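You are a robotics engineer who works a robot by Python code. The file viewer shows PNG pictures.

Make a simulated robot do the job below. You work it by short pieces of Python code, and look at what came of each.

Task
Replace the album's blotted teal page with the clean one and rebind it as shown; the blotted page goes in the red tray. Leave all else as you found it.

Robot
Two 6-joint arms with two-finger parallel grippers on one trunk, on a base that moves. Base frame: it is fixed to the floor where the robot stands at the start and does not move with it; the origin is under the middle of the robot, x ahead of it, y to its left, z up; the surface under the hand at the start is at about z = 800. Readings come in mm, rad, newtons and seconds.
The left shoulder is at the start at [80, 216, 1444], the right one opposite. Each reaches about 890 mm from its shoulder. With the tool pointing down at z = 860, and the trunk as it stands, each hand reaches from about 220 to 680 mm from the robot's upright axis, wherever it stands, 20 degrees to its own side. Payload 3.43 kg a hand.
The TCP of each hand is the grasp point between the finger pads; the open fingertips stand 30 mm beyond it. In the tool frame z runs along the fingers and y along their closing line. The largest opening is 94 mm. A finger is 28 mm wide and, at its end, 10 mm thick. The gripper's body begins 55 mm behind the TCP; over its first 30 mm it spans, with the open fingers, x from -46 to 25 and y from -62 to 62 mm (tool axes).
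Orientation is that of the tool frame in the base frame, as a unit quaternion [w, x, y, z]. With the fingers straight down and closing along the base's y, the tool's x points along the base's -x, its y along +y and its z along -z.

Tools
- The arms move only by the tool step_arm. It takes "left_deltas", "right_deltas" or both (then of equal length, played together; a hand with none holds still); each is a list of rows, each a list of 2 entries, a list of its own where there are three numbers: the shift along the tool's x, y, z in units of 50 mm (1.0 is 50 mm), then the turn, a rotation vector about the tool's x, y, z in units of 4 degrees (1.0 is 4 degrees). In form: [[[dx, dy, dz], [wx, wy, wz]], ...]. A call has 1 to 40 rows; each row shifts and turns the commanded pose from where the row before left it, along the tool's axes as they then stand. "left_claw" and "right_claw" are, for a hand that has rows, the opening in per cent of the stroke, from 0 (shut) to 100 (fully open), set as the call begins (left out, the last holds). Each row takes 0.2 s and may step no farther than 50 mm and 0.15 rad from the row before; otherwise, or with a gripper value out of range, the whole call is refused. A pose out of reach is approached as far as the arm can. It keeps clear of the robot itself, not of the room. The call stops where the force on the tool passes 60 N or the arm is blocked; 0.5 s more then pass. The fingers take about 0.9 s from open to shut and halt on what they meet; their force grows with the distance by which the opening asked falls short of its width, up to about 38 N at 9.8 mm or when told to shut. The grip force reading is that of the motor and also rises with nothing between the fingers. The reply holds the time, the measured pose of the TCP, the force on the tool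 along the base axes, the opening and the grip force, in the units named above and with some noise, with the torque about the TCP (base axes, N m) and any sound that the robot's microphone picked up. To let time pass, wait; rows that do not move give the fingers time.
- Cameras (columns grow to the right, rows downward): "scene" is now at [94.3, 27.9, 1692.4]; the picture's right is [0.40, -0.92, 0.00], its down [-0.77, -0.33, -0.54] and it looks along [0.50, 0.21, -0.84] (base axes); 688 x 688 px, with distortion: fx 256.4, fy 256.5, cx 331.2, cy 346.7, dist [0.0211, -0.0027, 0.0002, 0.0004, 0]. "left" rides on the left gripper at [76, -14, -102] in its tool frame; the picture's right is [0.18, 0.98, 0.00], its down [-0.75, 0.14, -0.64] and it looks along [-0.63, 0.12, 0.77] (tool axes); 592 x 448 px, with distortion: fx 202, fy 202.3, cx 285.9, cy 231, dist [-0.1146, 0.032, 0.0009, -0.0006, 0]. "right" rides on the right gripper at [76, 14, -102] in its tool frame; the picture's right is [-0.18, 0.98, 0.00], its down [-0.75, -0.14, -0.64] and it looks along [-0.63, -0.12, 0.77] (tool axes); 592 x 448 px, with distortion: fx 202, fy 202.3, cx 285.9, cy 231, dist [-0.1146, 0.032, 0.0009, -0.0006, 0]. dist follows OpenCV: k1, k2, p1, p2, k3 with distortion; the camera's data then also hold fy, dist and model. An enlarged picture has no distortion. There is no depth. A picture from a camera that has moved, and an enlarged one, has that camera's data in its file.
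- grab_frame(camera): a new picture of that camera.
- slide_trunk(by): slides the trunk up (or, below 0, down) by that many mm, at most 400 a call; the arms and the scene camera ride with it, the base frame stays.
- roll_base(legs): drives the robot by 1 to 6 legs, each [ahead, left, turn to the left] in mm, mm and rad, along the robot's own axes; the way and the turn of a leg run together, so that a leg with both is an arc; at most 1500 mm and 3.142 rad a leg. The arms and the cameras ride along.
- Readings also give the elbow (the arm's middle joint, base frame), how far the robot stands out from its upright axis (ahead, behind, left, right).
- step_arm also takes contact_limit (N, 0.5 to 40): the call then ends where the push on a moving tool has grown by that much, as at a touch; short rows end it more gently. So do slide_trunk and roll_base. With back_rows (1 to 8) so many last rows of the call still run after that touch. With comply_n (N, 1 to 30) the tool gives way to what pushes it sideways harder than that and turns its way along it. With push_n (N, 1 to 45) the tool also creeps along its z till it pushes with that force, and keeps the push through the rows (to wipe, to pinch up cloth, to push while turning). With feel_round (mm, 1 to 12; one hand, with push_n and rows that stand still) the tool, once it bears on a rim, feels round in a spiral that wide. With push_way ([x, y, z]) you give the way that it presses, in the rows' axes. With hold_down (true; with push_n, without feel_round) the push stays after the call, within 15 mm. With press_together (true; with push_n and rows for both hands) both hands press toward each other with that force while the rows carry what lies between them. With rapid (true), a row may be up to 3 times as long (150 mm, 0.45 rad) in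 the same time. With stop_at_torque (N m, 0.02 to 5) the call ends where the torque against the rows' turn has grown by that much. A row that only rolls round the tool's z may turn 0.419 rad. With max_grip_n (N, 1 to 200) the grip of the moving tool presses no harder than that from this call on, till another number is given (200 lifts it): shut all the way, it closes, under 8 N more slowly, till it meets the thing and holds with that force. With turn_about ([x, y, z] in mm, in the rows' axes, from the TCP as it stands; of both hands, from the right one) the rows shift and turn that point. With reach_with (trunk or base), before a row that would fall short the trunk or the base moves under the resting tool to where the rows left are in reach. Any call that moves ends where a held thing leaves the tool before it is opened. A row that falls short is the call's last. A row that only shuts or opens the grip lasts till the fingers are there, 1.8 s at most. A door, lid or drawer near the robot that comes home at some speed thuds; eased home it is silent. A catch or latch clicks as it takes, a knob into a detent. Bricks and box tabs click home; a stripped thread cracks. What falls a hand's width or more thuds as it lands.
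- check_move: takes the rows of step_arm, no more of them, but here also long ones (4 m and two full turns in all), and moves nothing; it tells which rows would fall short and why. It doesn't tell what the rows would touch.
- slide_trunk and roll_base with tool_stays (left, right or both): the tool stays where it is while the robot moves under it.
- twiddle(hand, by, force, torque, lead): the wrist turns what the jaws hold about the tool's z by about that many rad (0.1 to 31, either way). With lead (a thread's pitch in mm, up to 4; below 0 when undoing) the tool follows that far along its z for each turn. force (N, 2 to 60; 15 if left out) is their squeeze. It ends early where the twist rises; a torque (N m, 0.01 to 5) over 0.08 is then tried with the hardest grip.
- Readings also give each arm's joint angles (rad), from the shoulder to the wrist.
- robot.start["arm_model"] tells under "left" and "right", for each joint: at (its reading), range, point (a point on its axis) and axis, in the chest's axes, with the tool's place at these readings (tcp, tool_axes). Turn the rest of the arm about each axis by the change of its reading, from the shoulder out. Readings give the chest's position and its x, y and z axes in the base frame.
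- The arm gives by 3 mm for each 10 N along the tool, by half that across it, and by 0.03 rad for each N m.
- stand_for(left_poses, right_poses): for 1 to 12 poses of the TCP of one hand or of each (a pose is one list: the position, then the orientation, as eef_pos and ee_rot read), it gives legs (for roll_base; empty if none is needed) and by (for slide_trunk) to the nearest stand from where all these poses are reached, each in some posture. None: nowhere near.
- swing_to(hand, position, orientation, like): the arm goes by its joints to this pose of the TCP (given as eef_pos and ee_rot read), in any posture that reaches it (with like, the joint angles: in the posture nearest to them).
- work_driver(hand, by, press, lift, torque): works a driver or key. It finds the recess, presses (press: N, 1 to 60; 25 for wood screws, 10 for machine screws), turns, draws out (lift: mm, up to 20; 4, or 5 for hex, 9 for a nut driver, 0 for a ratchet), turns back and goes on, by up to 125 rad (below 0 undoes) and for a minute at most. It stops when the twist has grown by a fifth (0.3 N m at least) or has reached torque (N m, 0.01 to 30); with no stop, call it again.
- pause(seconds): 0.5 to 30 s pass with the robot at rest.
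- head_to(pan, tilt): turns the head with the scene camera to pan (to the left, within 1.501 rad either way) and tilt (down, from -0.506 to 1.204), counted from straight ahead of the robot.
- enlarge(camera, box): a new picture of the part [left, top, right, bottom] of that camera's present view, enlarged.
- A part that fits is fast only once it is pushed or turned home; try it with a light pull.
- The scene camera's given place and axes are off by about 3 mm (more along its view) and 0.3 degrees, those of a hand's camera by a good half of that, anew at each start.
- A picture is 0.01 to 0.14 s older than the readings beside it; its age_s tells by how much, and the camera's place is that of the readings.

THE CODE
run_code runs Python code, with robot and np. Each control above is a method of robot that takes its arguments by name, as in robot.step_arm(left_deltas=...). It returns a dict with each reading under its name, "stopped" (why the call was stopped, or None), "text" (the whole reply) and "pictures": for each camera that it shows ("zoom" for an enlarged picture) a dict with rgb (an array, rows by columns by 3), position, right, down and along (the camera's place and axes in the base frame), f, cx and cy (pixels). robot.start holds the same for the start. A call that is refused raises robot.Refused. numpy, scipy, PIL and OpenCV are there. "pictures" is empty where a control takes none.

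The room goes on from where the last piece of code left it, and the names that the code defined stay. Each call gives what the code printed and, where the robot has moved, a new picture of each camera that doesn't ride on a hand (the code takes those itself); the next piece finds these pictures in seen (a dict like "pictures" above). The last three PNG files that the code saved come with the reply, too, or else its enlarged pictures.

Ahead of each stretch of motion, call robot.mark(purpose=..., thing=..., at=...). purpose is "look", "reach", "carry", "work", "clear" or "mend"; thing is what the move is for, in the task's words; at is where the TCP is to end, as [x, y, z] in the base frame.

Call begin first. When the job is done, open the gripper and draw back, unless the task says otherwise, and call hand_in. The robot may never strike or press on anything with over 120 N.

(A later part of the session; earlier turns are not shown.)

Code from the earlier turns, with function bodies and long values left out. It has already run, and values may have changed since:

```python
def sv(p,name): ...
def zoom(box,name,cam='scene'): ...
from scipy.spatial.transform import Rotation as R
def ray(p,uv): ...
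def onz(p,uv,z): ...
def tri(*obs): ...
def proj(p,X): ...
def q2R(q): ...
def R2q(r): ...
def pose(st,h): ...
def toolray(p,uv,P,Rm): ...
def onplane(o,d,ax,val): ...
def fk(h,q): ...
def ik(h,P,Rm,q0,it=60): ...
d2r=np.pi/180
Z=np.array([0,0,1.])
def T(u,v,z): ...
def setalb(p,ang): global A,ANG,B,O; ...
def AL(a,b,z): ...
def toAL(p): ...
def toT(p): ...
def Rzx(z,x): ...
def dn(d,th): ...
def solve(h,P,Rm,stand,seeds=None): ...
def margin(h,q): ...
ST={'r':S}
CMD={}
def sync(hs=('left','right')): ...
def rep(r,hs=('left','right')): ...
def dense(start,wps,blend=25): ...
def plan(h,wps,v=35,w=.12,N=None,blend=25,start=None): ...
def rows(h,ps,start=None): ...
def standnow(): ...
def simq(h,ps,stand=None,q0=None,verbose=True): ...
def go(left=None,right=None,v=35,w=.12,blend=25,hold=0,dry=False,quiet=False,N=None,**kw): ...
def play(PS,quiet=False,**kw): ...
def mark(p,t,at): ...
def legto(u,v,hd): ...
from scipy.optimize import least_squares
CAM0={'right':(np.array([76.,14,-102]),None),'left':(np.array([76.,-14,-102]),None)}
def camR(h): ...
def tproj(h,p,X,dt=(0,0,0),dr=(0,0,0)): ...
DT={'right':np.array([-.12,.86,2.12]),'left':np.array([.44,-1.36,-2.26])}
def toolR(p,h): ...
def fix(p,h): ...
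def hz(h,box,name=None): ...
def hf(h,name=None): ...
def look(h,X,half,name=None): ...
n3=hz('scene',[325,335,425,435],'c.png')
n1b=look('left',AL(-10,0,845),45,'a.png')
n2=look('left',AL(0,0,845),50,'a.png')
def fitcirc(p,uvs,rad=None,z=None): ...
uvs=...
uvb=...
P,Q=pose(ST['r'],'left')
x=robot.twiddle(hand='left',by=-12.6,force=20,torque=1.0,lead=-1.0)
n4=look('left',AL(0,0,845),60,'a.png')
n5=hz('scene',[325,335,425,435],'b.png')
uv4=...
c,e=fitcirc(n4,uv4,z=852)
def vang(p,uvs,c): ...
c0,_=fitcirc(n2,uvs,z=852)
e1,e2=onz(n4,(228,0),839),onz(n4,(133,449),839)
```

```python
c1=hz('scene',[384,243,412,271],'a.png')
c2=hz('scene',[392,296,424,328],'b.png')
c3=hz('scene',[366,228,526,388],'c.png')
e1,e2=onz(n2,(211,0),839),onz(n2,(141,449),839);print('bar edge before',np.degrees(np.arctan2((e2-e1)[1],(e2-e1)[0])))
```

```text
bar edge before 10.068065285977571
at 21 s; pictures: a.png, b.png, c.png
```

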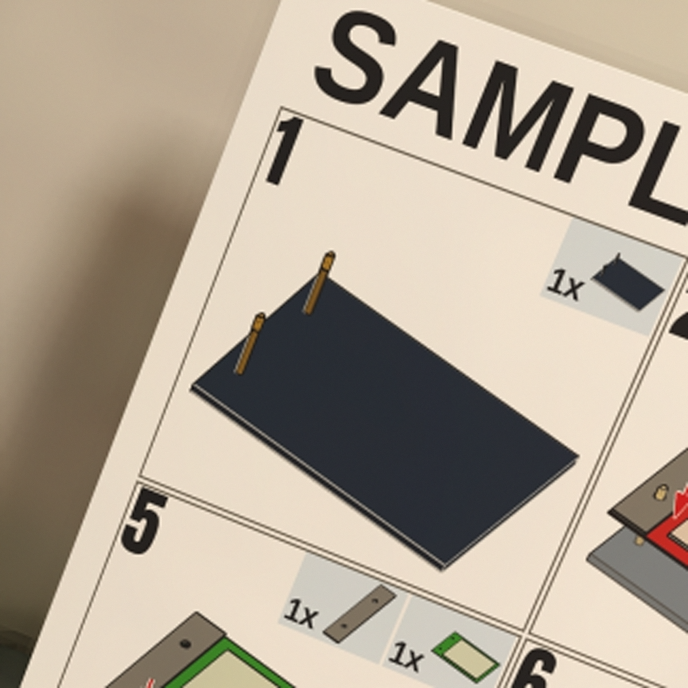

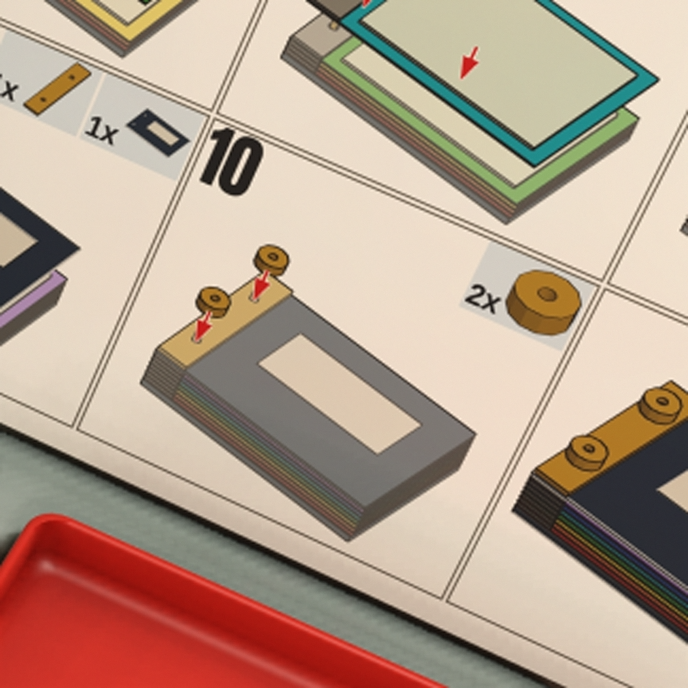

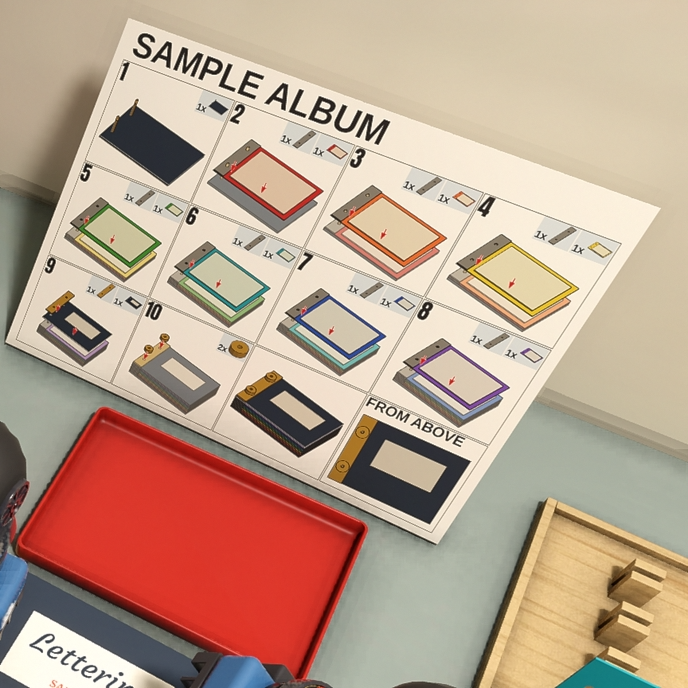

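```python
newO=AL(-8.9,-4.0,0);setalb(newO,14.95*d2r);sync()
print(toAL(CMD['left'][0]),toAL(CMD['right'][0]))
def RDh(hd): return Rzx(-Z,-np.array([np.cos(hd*d2r),np.sin(hd*d2r),0]))
Rh2=Rzx(dn(B,38),-A)
pR=toAL(CMD['right'][0])
Lw=[(AL(0,0,872.5),RDh(29.3))]
Rw=[(AL(pR[0],pR[1]+5,882),CMD['right'][1],10),(AL(15,-75,880),Rh2,12),(AL(15,-72,867),Rh2)]
go(left=Lw,right=Rw,dry=True)
mark('reach','album cap',AL(0,0,872.5))
x=go(left=Lw,right=Rw,v=25)
n2=look('left',AL(0,0,845),60,'a.png')
n5=hz('scene',[325,335,425,435],'b.png')
```

```text
[ 10.27   1.12 872.  ] [  35.27 -161.12  866.7 ]
left n 6 maxerr 0.0 margin 0.12 maxdq 0.04 qend [-0.27  0.1   0.    1.79  0.   -1.89  0.35]
right n 6 maxerr 0.0 margin 0.52 maxdq 0.07 qend [-0.27  0.01  0.    1.62  0.84 -1.27  0.34]
every row is in reach
t 22.9 stopped None
left AL [ -1.79  -0.63 873.2 ] err [-1.56 -1.07  0.7 ] rot [-0.22 -0.06 -0.23] F [-0.1, -0.8, 0.4] T [0.0, -0.02, -0.03] gap 43.6 0.2 q [-0.265, 0.096, 0.0, 1.796, 0.003, -1.892, 0.344]
right AL [ 15.69 -71.64 864.8 ] err [ 0.57  0.53 -2.2 ] rot [-0.41  0.3  -0.21] F [0.4, -0.7, 3.4] T [0.04, -0.02, 0.02] gap 0.1 29.2 q [-0.274, 0.016, 0.0, 1.621, 0.838, -1.272, 0.344]
  | left joints allow a turn about the tool's z of: [3.316, -2.618]
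  | right joints allow a turn about the tool's z of: [2.618, -3.316]
at 23 s; pictures: scene, a.png, b.png
```

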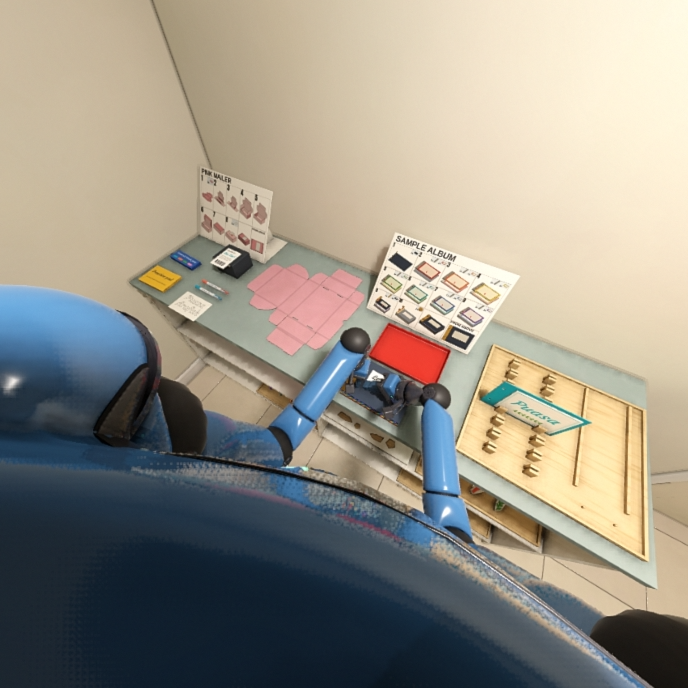

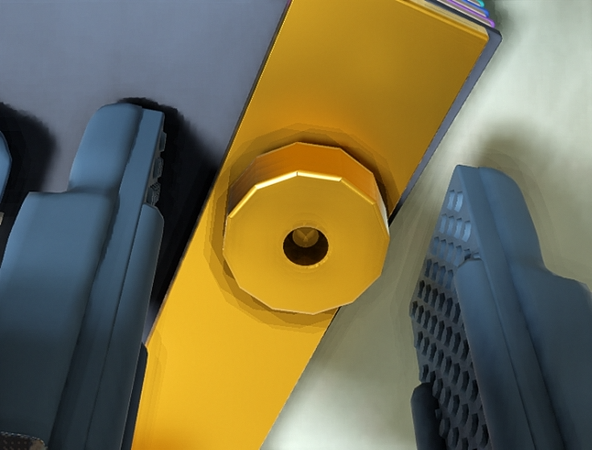

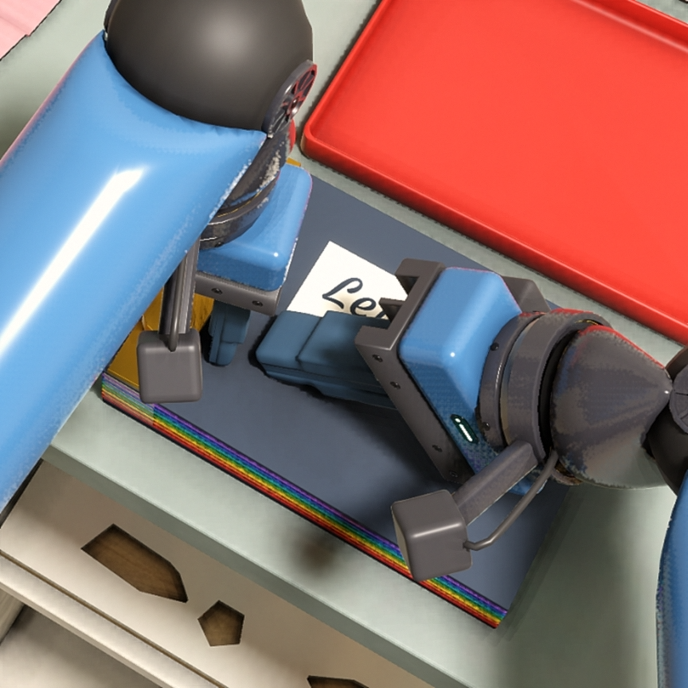

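```python
c=onz(n2,(306,246),852.3);P,Q=pose(ST['r'],'left');print('cap',toAL(c),'in tool',Q.inv().apply(c-P))
mark('work','album',AL(15,-72,864))
way=CMD['right'][1].inv().apply(-Z)
x=robot.step_arm(right_deltas=[[[0,0,0],[0,0,0]]]*3,push_n=28,push_way=way.tolist(),hold_down=True);ST['r']=x;rep(x,('right',))
d=c-P;d[2]=0
mark('work','album cap',c+Z*35)
x=play({'left':[(CMD['left'][0]+d,CMD['left'][1])]*5},left_claw=0)
Lw=[(CMD['left'][0]+Z*16,CMD['left'][1])]
x=go(left=Lw,v=1.5,contact_limit=21)
rep(x)
n2=look('left',AL(0,0,850),60,'a.png')
```

```text
cap [ -2.51   0.06 852.3 ] in tool [ 0.51  0.92 20.9 ]
t 23.8 stopped None
right AL [ 15.78 -73.22 862.2 ] err [ 1.07 -0.97 -4.8 ] rot [0.67 0.34 0.01] F [-2.0, -2.2, 22.4] T [0.31, 0.14, 0.04] gap 0.1 29.7 q [-0.267, 0.017, 0.0, 1.597, 0.859, -1.257, 0.316]
  | right joints allow a turn about the tool's z of: [2.618, -3.316]
t 25.5 stopped None
left AL [ -3.4    0.32 872.4 ] err [-2.49 -1.04 -0.1 ] rot [ 0.09 -0.33 -0.12] F [-2.3, 0.6, -0.2] T [-0.01, 0.03, 0.02] gap 22.7 37.6 q [-0.265, 0.093, 0.0, 1.801, 0.0, -1.888, 0.342]
  | left joints allow a turn about the tool's z of: [3.316, -2.618]
t 27.6 stopped stopped in row 8 (left hand): the force on the tool changed by as much as was asked; the commanded pose now lies on the row's line, as far along as the tool got
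left AL [ -3.65   0.91 873.3 ] err [ -2.89  -0.54 -15.2 ] rot [ 0.2  -0.3   0.36] F [-2.3, 3.5, 0.3] T [-0.02, 0.09, 0.16] gap 23.0 38.6 q [-0.265, 0.094, 0.0, 1.803, -0.002, -1.892, 0.351]
  | left joints allow a turn about the tool's z of: [3.316, -2.618]
  | stopped in row 8 (left hand): the force on the tool changed by as much as was asked; the commanded pose now lies on the row's line, as far along as the tool got
t 27.6 stopped stopped in row 8 (left hand): the force on the tool changed by as much as was asked; the commanded pose now lies on the row's line, as far along as the tool got
left AL [ -3.65   0.91 873.3 ] err [0. 0. 0.] rot [0. 0. 0.] F [-2.3, 3.5, 0.3] T [-0.02, 0.09, 0.16] gap 23.0 38.6 q [-0.265, 0.094, 0.0, 1.803, -0.002, -1.892, 0.351]
right AL [ 16.69 -72.53 861.2 ] err [ 1.77 -0.07 -5.8 ] rot [ 1.09 -0.12 -0.24] F [0.8, -3.6, 27.0] T [0.36, 0.09, -0.01] gap 0.1 29.4 q [-0.265, 0.016, 0.0, 1.593, 0.867, -1.244, 0.302]
  | left joints allow a turn about the tool's z of: [3.316, -2.618]
  | stopped in row 8 (left hand): the force on the tool changed by as much as was asked; the commanded pose now lies on the row's line, as far along as the tool got
at 28 s; pictures: scene, a.png
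```

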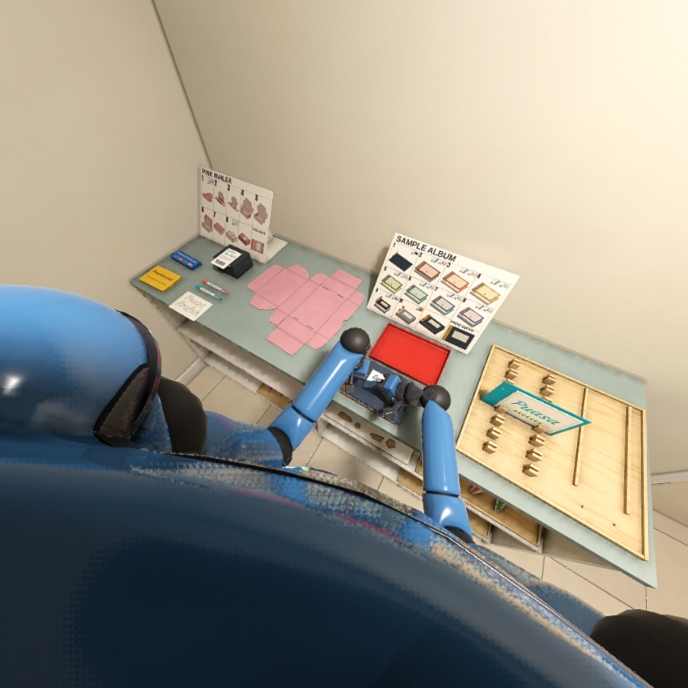

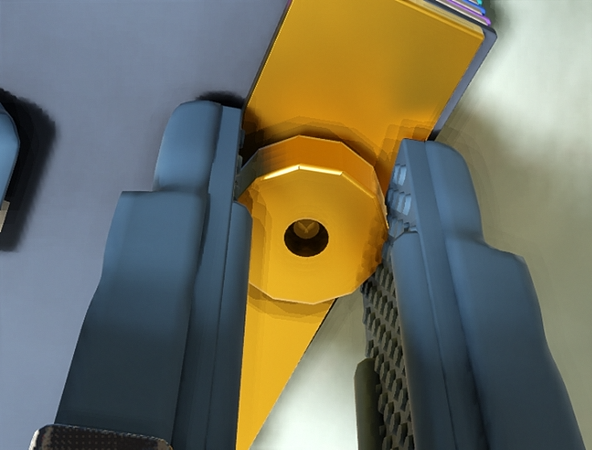

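```python
way=CMD['right'][1].inv().apply(-Z)
mark('work','album cap',CMD['left'][0]+Z*20)
x=robot.step_arm(right_deltas=[[[0,0,0],[0,0,0]]]*3,push_n=43,push_way=way.tolist(),hold_down=True);ST['r']=x;rep(x,('right',))
z0=CMD['left'][0][2]
for dz in (6,2,2,2,2):
    x=go(left=[(CMD['left'][0]+Z*dz,CMD['left'][1])],v=3,quiet=True)
    print('cmd',round(CMD['left'][0][2]-z0,1),'z',x['left_eef_pos'][2],'F',x['left_ft_force'],x['left_wrist_torque'],'gap',x['left_finger_gap'],'R',x['right_eef_pos'][2],x['right_ft_force'],[l for l in x['text'].split('\n') if 'sound' in l or 'hear' in l])
    if x['stopped'] or x['left_ft_force'][2]>-5 or x['left_ft_force'][2]<-33: break
rep(x)
n2=look('left',AL(0,0,850),60,'a.png')
```

```text
t 28.4 stopped None
right AL [ 17.46 -72.73 859.1 ] err [ 2.57 -0.07 -7.9 ] rot [ 1.97 -0.11 -0.3 ] F [-0.9, -3.6, 42.3] T [0.65, 0.22, 0.06] gap 0.1 29.2 q [-0.26, 0.017, 0.0, 1.578, 0.883, -1.236, 0.283]
  | right joints allow a turn about the tool's z of: [2.618, -3.142]
cmd 6.0 z 873.4 F [0.6, 1.7, -14.7] [0.03, -0.02, 0.2] gap 23.0 R 859.0 [-2.2, -5.1, 42.5] []
cmd 8.0 z 876.3 F [0.8, 2.6, -21.9] [0.06, -0.05, 0.23] gap 23.2 R 858.7 [-1.7, -3.8, 42.7] []
cmd 10.0 z 877.0 F [0.7, 1.9, -20.7] [0.05, -0.01, 0.19] gap 23.2 R 858.7 [-1.6, -3.8, 43.2] []
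cmd 12.0 z 879.8 F [0.3, 3.2, -22.2] [0.03, 0.01, 0.21] gap 23.2 R 858.7 [-1.7, -4.0, 42.7] []
cmd 14.0 z 881.5 F [1.0, 1.8, -21.4] [0.03, -0.02, 0.22] gap 23.1 R 858.6 [-1.5, -3.9, 43.0] []
t 32.2 stopped None
left AL [ -2.27   1.05 881.5 ] err [ 1.3  0.5 -5.8] rot [-0.11 -0.03 -0.  ] F [1.0, 1.8, -21.4] T [0.03, -0.02, 0.22] gap 23.1 37.5 q [-0.265, 0.098, 0.0, 1.82, -0.002, -1.915, 0.351]
right AL [ 18.32 -72.24 858.6 ] err [ 3.27  0.63 -8.4 ] rot [ 1.96 -0.01 -0.25] F [-1.5, -3.9, 43.0] T [0.67, 0.26, 0.03] gap 0.1 29.0 q [-0.258, 0.017, 0.0, 1.578, 0.888, -1.237, 0.279]
  | left joints allow a turn about the tool's z of: [3.316, -2.618]
at 32 s; pictures: scene, a.png
```

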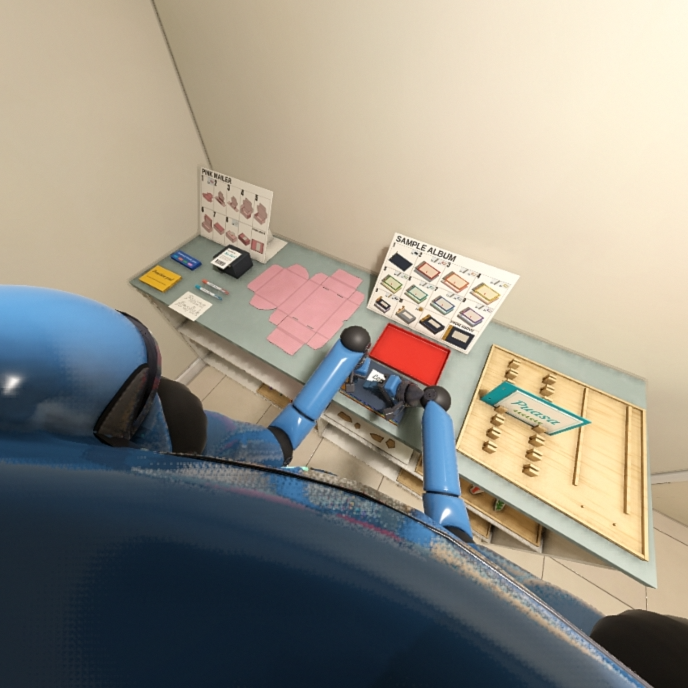

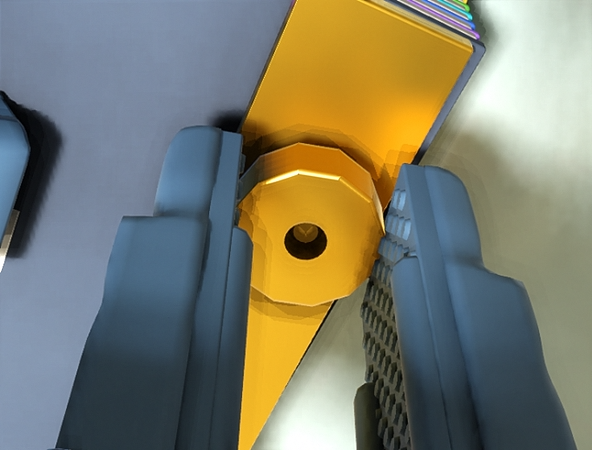

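```python
P,Q=pose(ST['r'],'left')
for z in (852,854,856,858,860): print(z,toAL(onz(n2,(306,242),z)))
n8=look('left',AL(-5,0,848),35,'a.png')
n9=look('right',AL(0,0,848),40,'b.png')
n10=hz('scene',[335,365,375,405],'c.png')
```

```text
852 [  0.27   1.46 852.  ]
854 [ -0.82   0.93 854.  ]
856 [ -1.92   0.4  856.  ]
858 [ -3.01  -0.12 858.  ]
860 [ -4.11  -0.65 860.  ]
at 32 s; pictures: a.png, b.png, c.png
```

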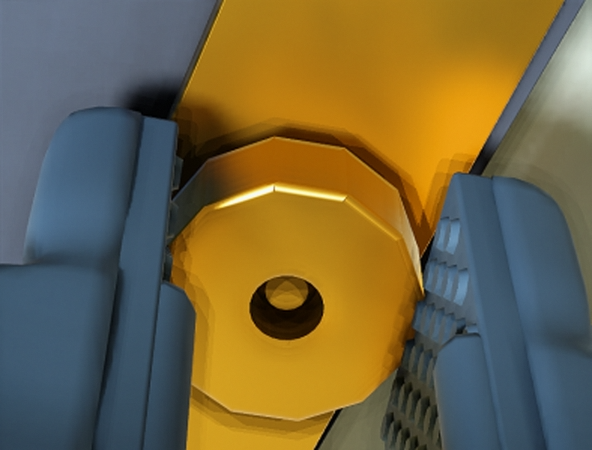

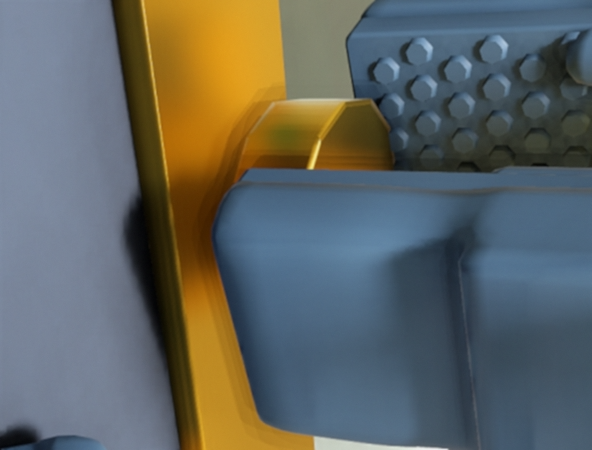

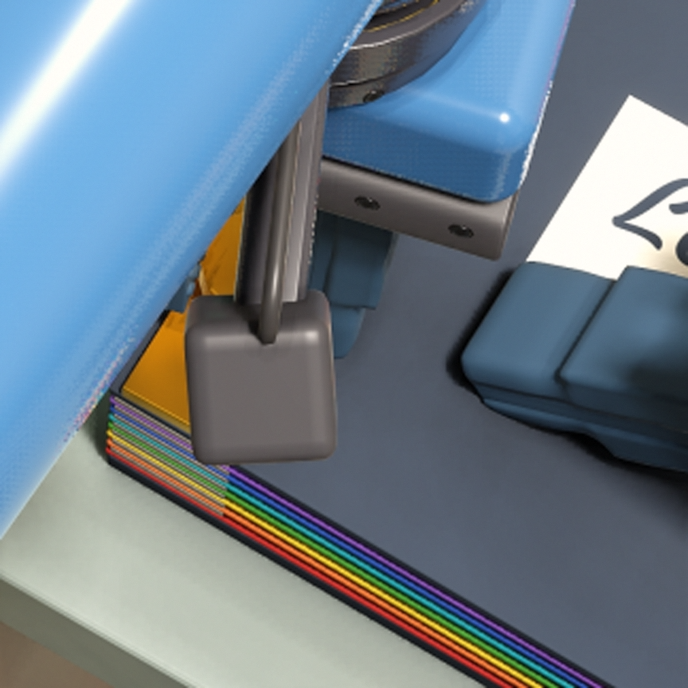

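```python
uv8=[(274,186),(346,197),(401,237),(336,412),(263,421),(205,208)]
for z in (850,852,854,856,858):
    c,e=fitcirc(n8,uv8,z=z);print(z,toAL([c[0],c[1],z]),round(c[2],2),round(e,2))
def inTool(p,h,uv,zt):
    Qc=toolR(p,h);o=CAM0[h][0]+DT[h];_,d=ray(p,uv);d=Qc.inv().apply(d);return o+d*(zt-o[2])/d[2]
for zt in (21,25,29): print(zt,inTool(n8,'left',(287,307),zt))
print('bar corners',[ (toAL(onz(n2,(474,46),z)),toAL(onz(n2,(297,0),z))) for z in (839,843)])
print(proj(n9,[AL(-2.5-12.6,0,z) for z in (839,852.3,857)]))
print(proj(n10,[AL(-36,14,z) for z in (800,836)]))
for p,a,b in [(n5,(103,398),(103,372)),(n10,(107,460),(111,392))]: print(toAL(onz(p,a,800)),toAL(onz(p,b,836)))
n11=look('left',AL(-30,0,830),45,'a.png')
n12=hz('scene',[325,335,425,435],'b.png')
n13=look('right',AL(-10,0,840),100,'c.png')
```

```text
850 [  1.52   1.87 850.  ] 12.82 0.15
852 [  0.42   1.35 852.  ] 12.63 0.15
854 [ -0.68   0.82 854.  ] 12.44 0.15
856 [ -1.78   0.3  856.  ] 12.25 0.14
858 [ -2.87  -0.23 858.  ] 12.07 0.14
21 [ 2.78 -0.78 21.  ]
25 [ 0.43 -0.32 25.  ]
29 [-1.92  0.15 29.  ]
bar corners [(array([-34.79,  13.24, 839.  ]), array([-29.47, -14.11, 839.  ])), (array([-35.84,  11.96, 843.  ]), array([-30.66, -14.65, 843.  ]))]
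[[209.28  97.65]
 [315.33  97.61]
 [355.31  97.59]]
[[118.08 460.94]
 [123.58 393.02]]
[-37.66  15.3  800.  ] [-39.74  15.21 836.  ]
[-37.11  16.13 800.  ] [-37.22  16.33 836.  ]
at 32 s; pictures: a.png, b.png, c.png
```

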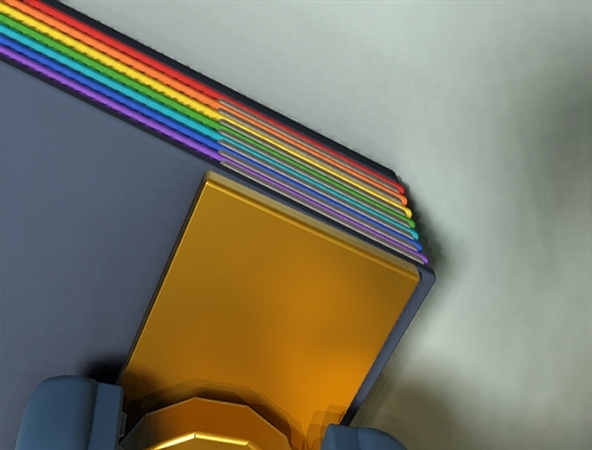

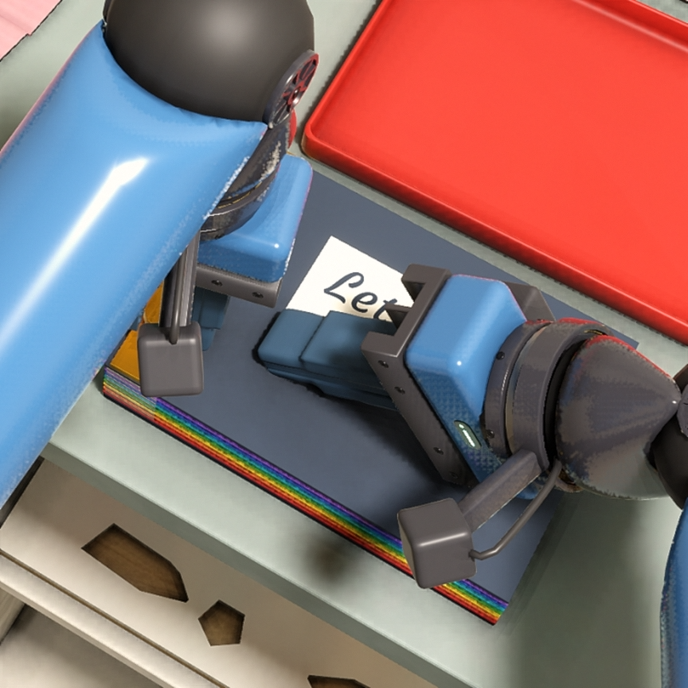

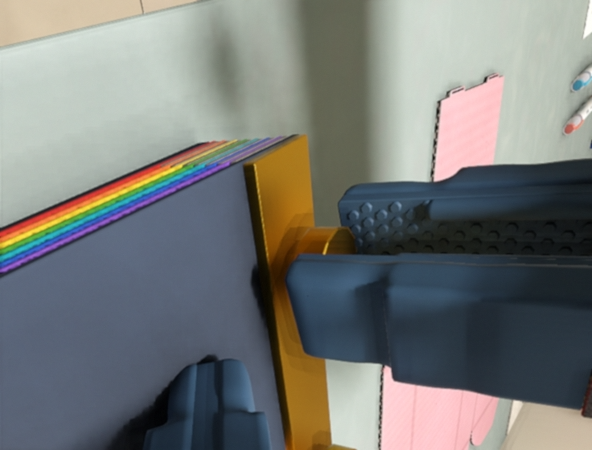

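```python
x=robot.pause(seconds=0.5);ST['r']=x;print(x['left_ft_force'],x['left_wrist_torque'],x['left_eef_pos'],x['left_gripper_force'])
mark('mend','album cap',AL(0.4,1.35,870))
Pc,Qc=CMD['left']
# ease the pull while the fingers open, then sink round the cap again
x=go(left=[(Pc-Z*6,Qc)],v=6,left_claw=33,quiet=True)
P,Q=pose(x,'left');off=P-CMD['left'][0];print('off',off,x['left_finger_gap'])
x=go(left=[(AL(0.4,1.35,869.8)-off,Qc)],v=8)
n2=look('left',AL(0,0,848),45,'a.png')
n9=look('right',AL(0,0,848),50,'b.png')
```

```text
[0.5, 3.5, -21.0] [0.06, -0.02, 0.23] [518.1, 387.2, 881.7] 38.0
off [ 2.2 -1.6  1.3] 30.9
t 37.1 stopped None
left AL [  0.97   1.95 871.6 ] err [ 2.6  -0.87  3.1 ] rot [-0.05 -0.25 -0.33] F [-0.2, -0.9, 5.1] T [-0.03, 0.06, -0.01] gap 30.9 0.1 q [-0.257, 0.103, 0.0, 1.777, 0.002, -1.876, 0.337]
  | left joints allow a turn about the tool's z of: [3.316, -2.618]
at 37 s; pictures: scene, a.png, b.png
```

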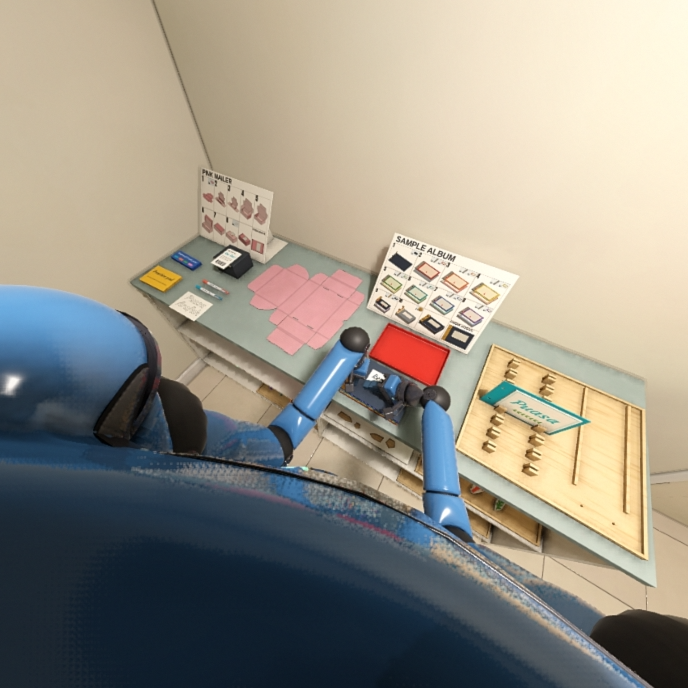

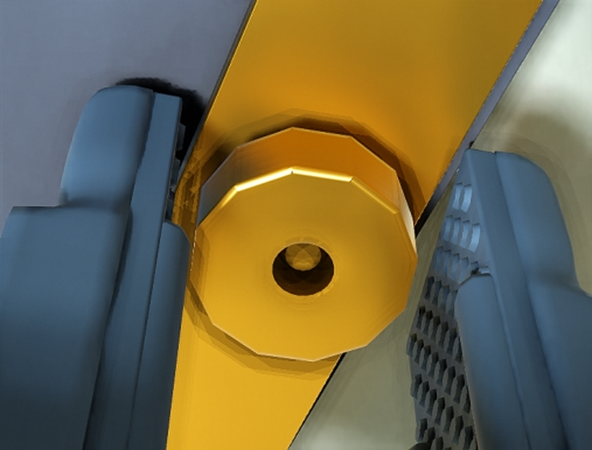

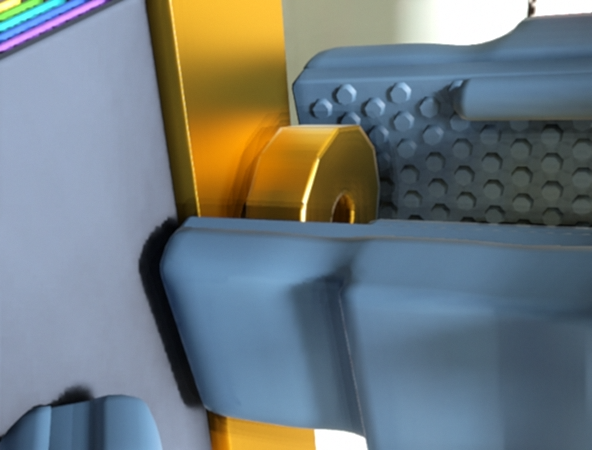

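```python
c=onz(n2,(303,269),852.3);P,Q=pose(ST['r'],'left');print('cap in tool',Q.inv().apply(c-P))
d=c-P;d[2]=0
mark('work','album cap',c+Z*23)
x=go(left=[(CMD['left'][0]+Z*5+d,CMD['left'][1])],v=5,quiet=True)
x=play({'left':[CMD['left']]*4},left_claw=0)
a_before=look('left',AL(0,0,848),45,'a.png')
x=go(left=[(CMD['left'][0],R.from_rotvec([0,0,22*d2r])*CMD['left'][1])],w=.04,stop_at_torque=0.6)
n2=look('left',AL(0,0,848),45,'b.png')
```

```text
cap in tool [-0.07 -0.47 19.3 ]
t 39.5 stopped None
left AL [  0.52   2.59 873.6 ] err [ 1.52 -0.04  0.1 ] rot [-0.11 -0.03 -0.22] F [2.2, 0.4, 0.2] T [-0.1, -0.07, 0.08] gap 23.2 38.1 q [-0.258, 0.108, 0.0, 1.78, 0.002, -1.887, 0.339]
  | left joints allow a turn about the tool's z of: [3.316, -2.618]
t 42.1 stopped None
left AL [ -0.57   2.77 874.4 ] err [ 0.42 -0.14  0.9 ] rot [-0.14  0.15 -0.47] F [-4.5, 1.2, -0.1] T [0.06, -0.08, -0.12] gap 22.4 38.2 q [-0.258, 0.108, 0.0, 1.78, -0.003, -1.89, 0.717]
  | left joints allow a turn about the tool's z of: [3.665, -2.269]
at 42 s; pictures: scene, a.png, b.png
```

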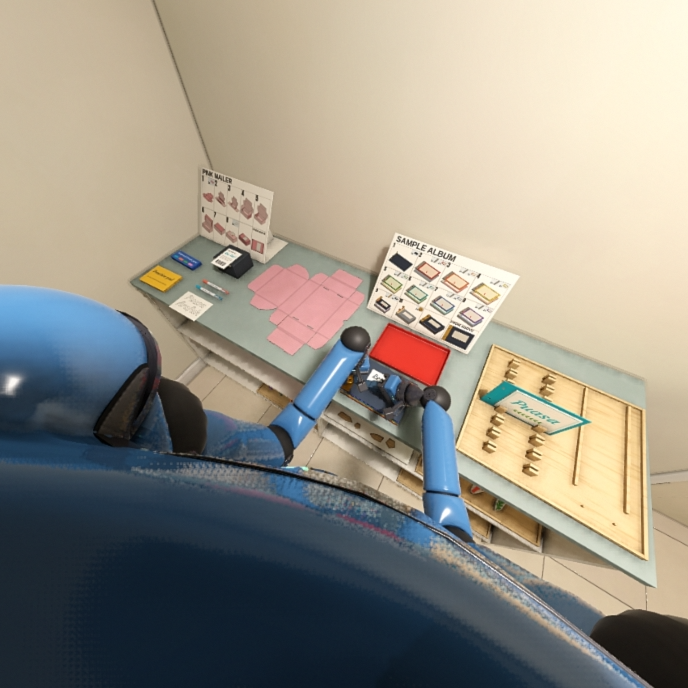

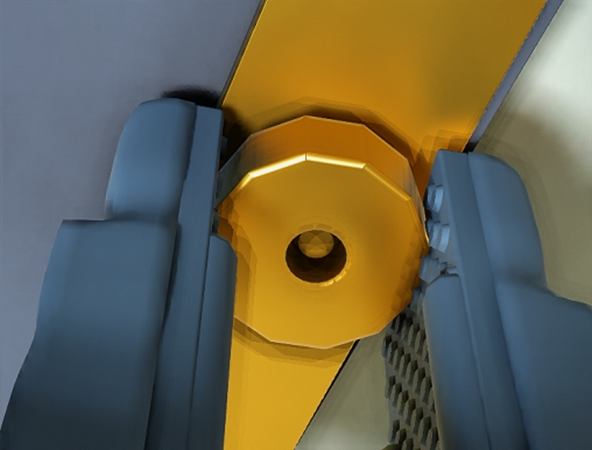

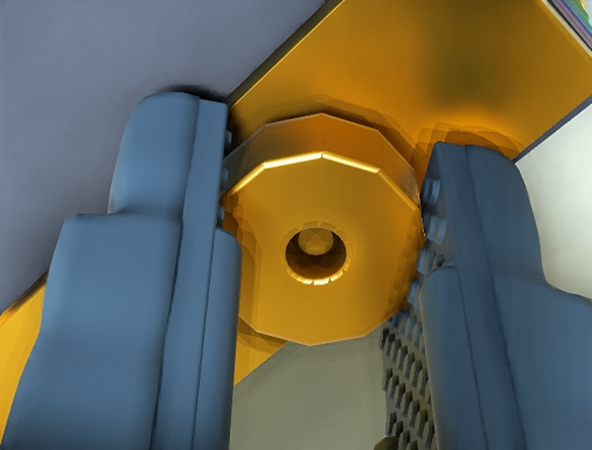

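```python
def angs(p,cuv,uvs,z=852.3):
    c=onz(p,cuv,z);return np.array([np.degrees(np.arctan2(*(onz(p,uv,z)-c)[:2][::-1]))%30 for uv in uvs]),toAL(c)
print(angs(a_before,(316,255),[(306,155),(364,164),(409,196),(327,348),(271,341)]))
print(angs(n2,(316,253),[(323,152),(379,168),(263,163),(310,345),(256,331),(363,336)]))
print(x['text'])
```

```text
(array([15.28, 15.73, 16.35, 16.18, 15.9 ]), array([ -0.04,   1.72, 852.3 ]))
(array([28.69, 29.36, 29.03, 28.9 , 28.37, 28.14]), array([ -1.  ,   1.34, 852.3 ]))
clock: 42.1
left_eef_pos: [519.3, 389.3, 874.4]
left_ee_rot: [0.001, -0.432, 0.902, 0.001]
left_ft_force: [-4.5, 1.2, -0.1]
left_wrist_torque: [0.06, -0.08, -0.12]
left_finger_gap: 22.4
left_gripper_force: 38.2
left_joint angles: [-0.258, 0.108, 0.0, 1.78, -0.003, -1.89, 0.717]
left_elbow: [212.9, 337.3, 1013.6]
right_eef_pos: [556.6, 321.9, 858.6]
right_ee_rot: [-0.052, -0.116, 0.883, 0.452]
right_ft_force: [0.6, -0.9, 41.9]
right_still pressing with: 43
right_wrist_torque: [0.74, 0.2, 0.03]
right_finger_gap: 0.1
right_gripper_force: 29.0
right_joint angles: [-0.258, 0.019, 0.0, 1.573, 0.89, -1.232, 0.274]
right_elbow: [356.2, -40.1, 1006.6]
left joints allow a turn about the tool's z of: [3.665, -2.269]
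trunk travel left (down, up): [-701.0, 139.0]
robot x, y, heading: [156.8, 97.9, 0.427]
stands out: [501.0, 377.0, 382.0, 357.0]
chest position: [153.3, 93.1, 1368.6]
chest axes: [[0.9085, 0.418, 0.0037], [-0.418, 0.9085, 0.0002], [-0.0033, -0.0017, 1.0]]
head pan, tilt: [0.408, 1.0]
at 42 s; pictures: none, as the robot has not moved
```

```python
def unload(h):
    r=ST['r'];P,Q=pose(r,h);F=Q.inv().apply(r[h+'_ft_force'])
    CMD[h]=(P-Q.apply(F*np.array([.15,.15,.3])),CMD[h][1])
unload('right');pR=toAL(CMD['right'][0]);print(pR)
Rh3=Rzx(dn(B,45),-A)
mark('reach','album',AL(40,-155,866))
x=go(right=[(AL(pR[0],pR[1],880),CMD['right'][1],12),(AL(40,-155,880),Rh3,12),(AL(40,-155,866),Rh3)],v=25)
mark('work','album',AL(40,-155,865))
way=CMD['right'][1].inv().apply(-Z)
x=robot.step_arm(right_deltas=[[[0,0,0],[0,0,0]]]*3,push_n=20,push_way=way.tolist(),hold_down=True);ST['r']=x;rep(x)
mark('work','album nut',AL(0,1.5,877))
x=robot.twiddle(hand='left',by=-12.6,force=30,torque=0.4,lead=-1.0);ST['r']=x;rep(x)
n4=look('left',AL(0,0,848),60,'a.png')
n5=hz('scene',[325,335,425,435],'b.png')
n9=look('right',AL(0,0,848),40,'c.png')
```

```text
[ 18.08 -68.73 850.08]
t 44.1 stopped None
right AL [  36.76 -154.37  863.9 ] err [-3.3  -0.23 -2.1 ] rot [ 0.94  0.05 -0.06] F [-4.7, 11.2, 19.7] T [0.53, 0.25, 0.03] gap 0.1 29.4 q [-0.066, 0.003, 0.0, 1.676, 0.778, -1.477, 0.241]
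  | right joints allow a turn about the tool's z of: [2.618, -3.142]
t 45.0 stopped None
left AL [  2.1    2.68 875.3 ] err [3.02 0.46 1.8 ] rot [-0.45  0.26 -0.47] F [0.4, -2.7, 0.7] T [-0.01, 0.13, -0.07] gap 22.4 38.0 q [-0.26, 0.112, 0.0, 1.778, 0.0, -1.895, 0.723]
right AL [  36.8  -154.59  863.5 ] err [-3.2  -0.43 -2.5 ] rot [ 1.19  0.08 -0.05] F [-4.5, 9.7, 20.3] T [0.57, 0.18, 0.04] gap 0.1 29.0 q [-0.065, 0.003, 0.0, 1.674, 0.784, -1.475, 0.237]
  | right joints allow a turn about the tool's z of: [2.618, -3.142]
t 102.4 stopped None
left AL [  0.64  -3.55 877.7 ] err [ 3.22 -5.94  4.2 ] rot [0.57 0.5  1.73] F [-0.4, -0.5, 1.0] T [-0.01, -0.01, 0.04] gap 35.3 0.1 q [-0.283, 0.112, 0.0, 1.791, -0.017, -1.904, 0.777]
right AL [  35.65 -160.08  863.2 ] err [-2.9  -6.03 -2.8 ] rot [ 0.7  -0.15 -0.25] F [-0.3, -0.1, 20.0] T [0.29, 0.1, -0.01] gap 0.1 29.4 q [-0.059, 0.002, 0.0, 1.681, 0.771, -1.482, 0.241]
  | fingers rolled: -12.601
  | strokes: 6
at 102 s; pictures: scene, a.png, b.png, c.png
```

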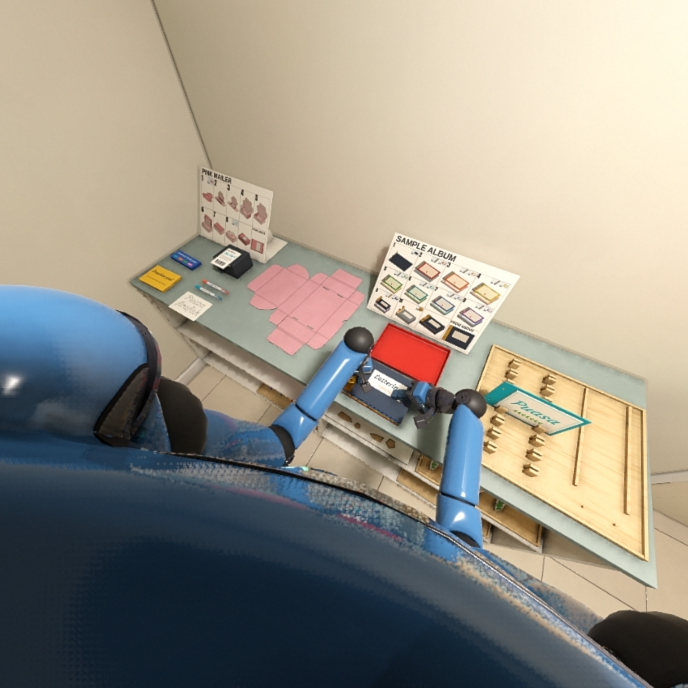

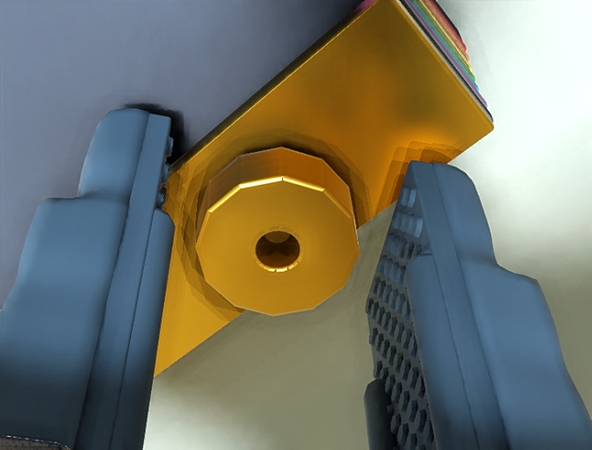

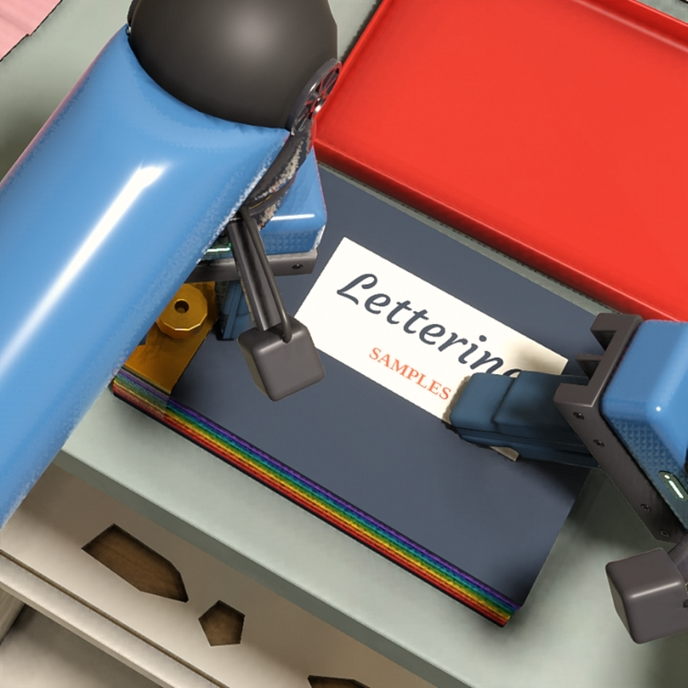

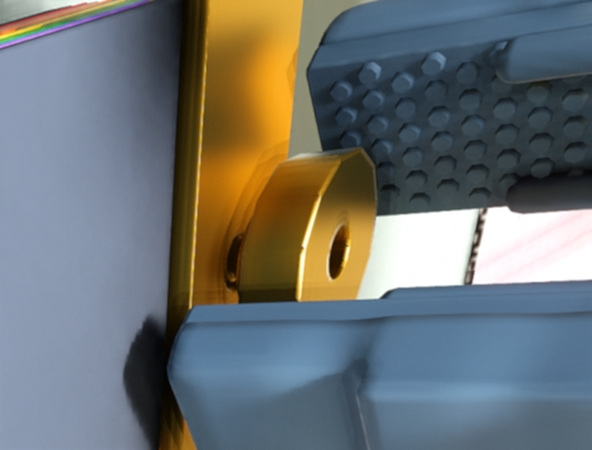

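```python
X,e=tri((n4,(278,251)),(n9,(340,253)));print(toAL(X),e)
uv4=[(283,177),(324,188),(352,217),(359,255),(346,290),(315,312),(274,316),(234,303),(205,274),(197,238),(210,204),(242,183)]
for z in (853,855,857):
    c,e=fitcirc(n4,uv4,z=z);print(z,toAL([c[0],c[1],z]),round(c[2],2),round(e,2))
n14=look('right',X-Z*6,18,'a.png')
n15=look('right',AL(40,-5,845),75,'b.png')
P,Q=pose(ST['r'],'left');print(Q.inv().apply(X-P))
```

```text
[  1.29  -4.35 857.7 ] [0.42, 0.42]
853 [  2.54  -2.04 853.  ] 12.78 0.53
855 [  1.73  -3.04 855.  ] 12.58 0.52
857 [  0.92  -4.04 857.  ] 12.38 0.51
[ 0.17 -1.3  19.98]
at 102 s; pictures: a.png, b.png
```

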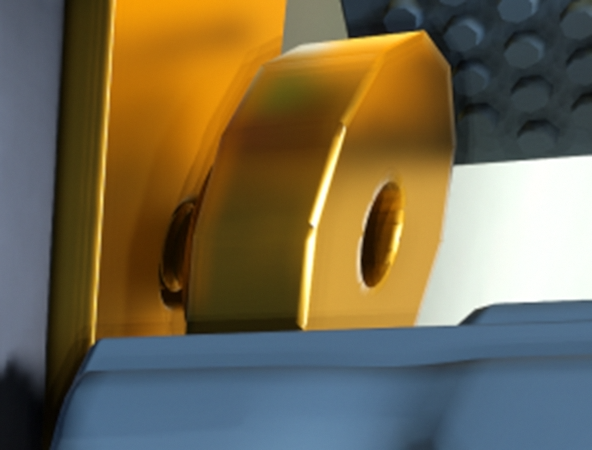

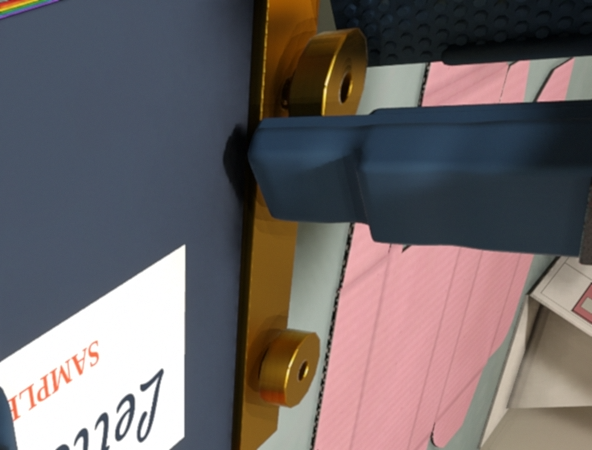

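```python
def onpl(p,uv,P0,n):
    o,d=ray(p,uv);return o+d*((P0-o)@n)/(d@n)
L=[toAL(onz(n5,uv,836)) for uv in [(343,237),(295,324),(516,461),(522,608)]];print(np.array(L))
e1,e2=onz(n15,(265,0),839.5),onz(n15,(241,449),839.5);print(toAL(e1),toAL(e2),np.degrees(np.arctan2((e2-e1)[1],(e2-e1)[0])))
dirb=(e2-e1)/np.linalg.norm(e2-e1);nb=np.cross(Z,dirb)
for off in (14,13,15):
    print([toAL(onpl(n15,uv,e1+nb*off,nb)) for uv in [(346,88),(303,370)]])
print([toAL(onpl(n14,uv,e1+nb*14,nb)) for uv in [(382,235),(190,255)]])
```

```text
[[  86.25  -45.96  836.  ]
 [  31.51  -48.81  836.  ]
 [  26.61 -167.76  836.  ]
 [ -34.11 -198.88  836.  ]]
[-19.72 -14.19 839.5 ] [111.97 -10.   839.5 ] 16.774364727830356
[array([  2.58,   0.52, 855.81]), array([ 84.04,   3.12, 852.9 ])]
[array([  2.39,  -0.48, 856.22]), array([ 83.48,   2.1 , 853.32])]
[array([  2.77,   1.53, 855.41]), array([ 84.61,   4.14, 852.48])]
[array([  2.56,   0.52, 855.84]), array([  3.14,   0.54, 840.89])]
at 102 s; pictures: none, as the robot has not moved
```

```python
mark('work','album nut',AL(1,-4,884))
x=robot.twiddle(hand='left',by=-31,force=20,torque=0.4,lead=-1.5);ST['r']=x;rep(x)
n4=look('left',AL(0,-4,853),60,'a.png')
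n5=hz('scene',[325,335,425,435],'b.png')
n9=look('right',AL(20,-4,850),60,'c.png')
```

```text
t 158.2 stopped it has come off its thread and is still held
left AL [  2.5   -3.95 886.3 ] err [ 5.12 -5.84 12.8 ] rot [  0.61   0.22 102.33] F [-0.4, 0.6, -0.3] T [0.0, 0.02, 0.02] gap 22.4 18.1 q [-0.278, 0.126, 0.0, 1.798, -0.007, -1.941, 2.531]
right AL [  35.72 -160.2   863.2 ] err [-2.8  -6.13 -2.8 ] rot [ 0.7  -0.15 -0.25] F [-1.2, 0.3, 18.9] T [0.25, 0.12, -0.06] gap 0.1 30.1 q [-0.059, 0.002, 0.0, 1.681, 0.771, -1.482, 0.241]
  | fingers rolled: -14.312
  | strokes: 6
  | stopped: it has come off its thread and is still held
at 158 s; pictures: scene, a.png, b.png, c.png
```

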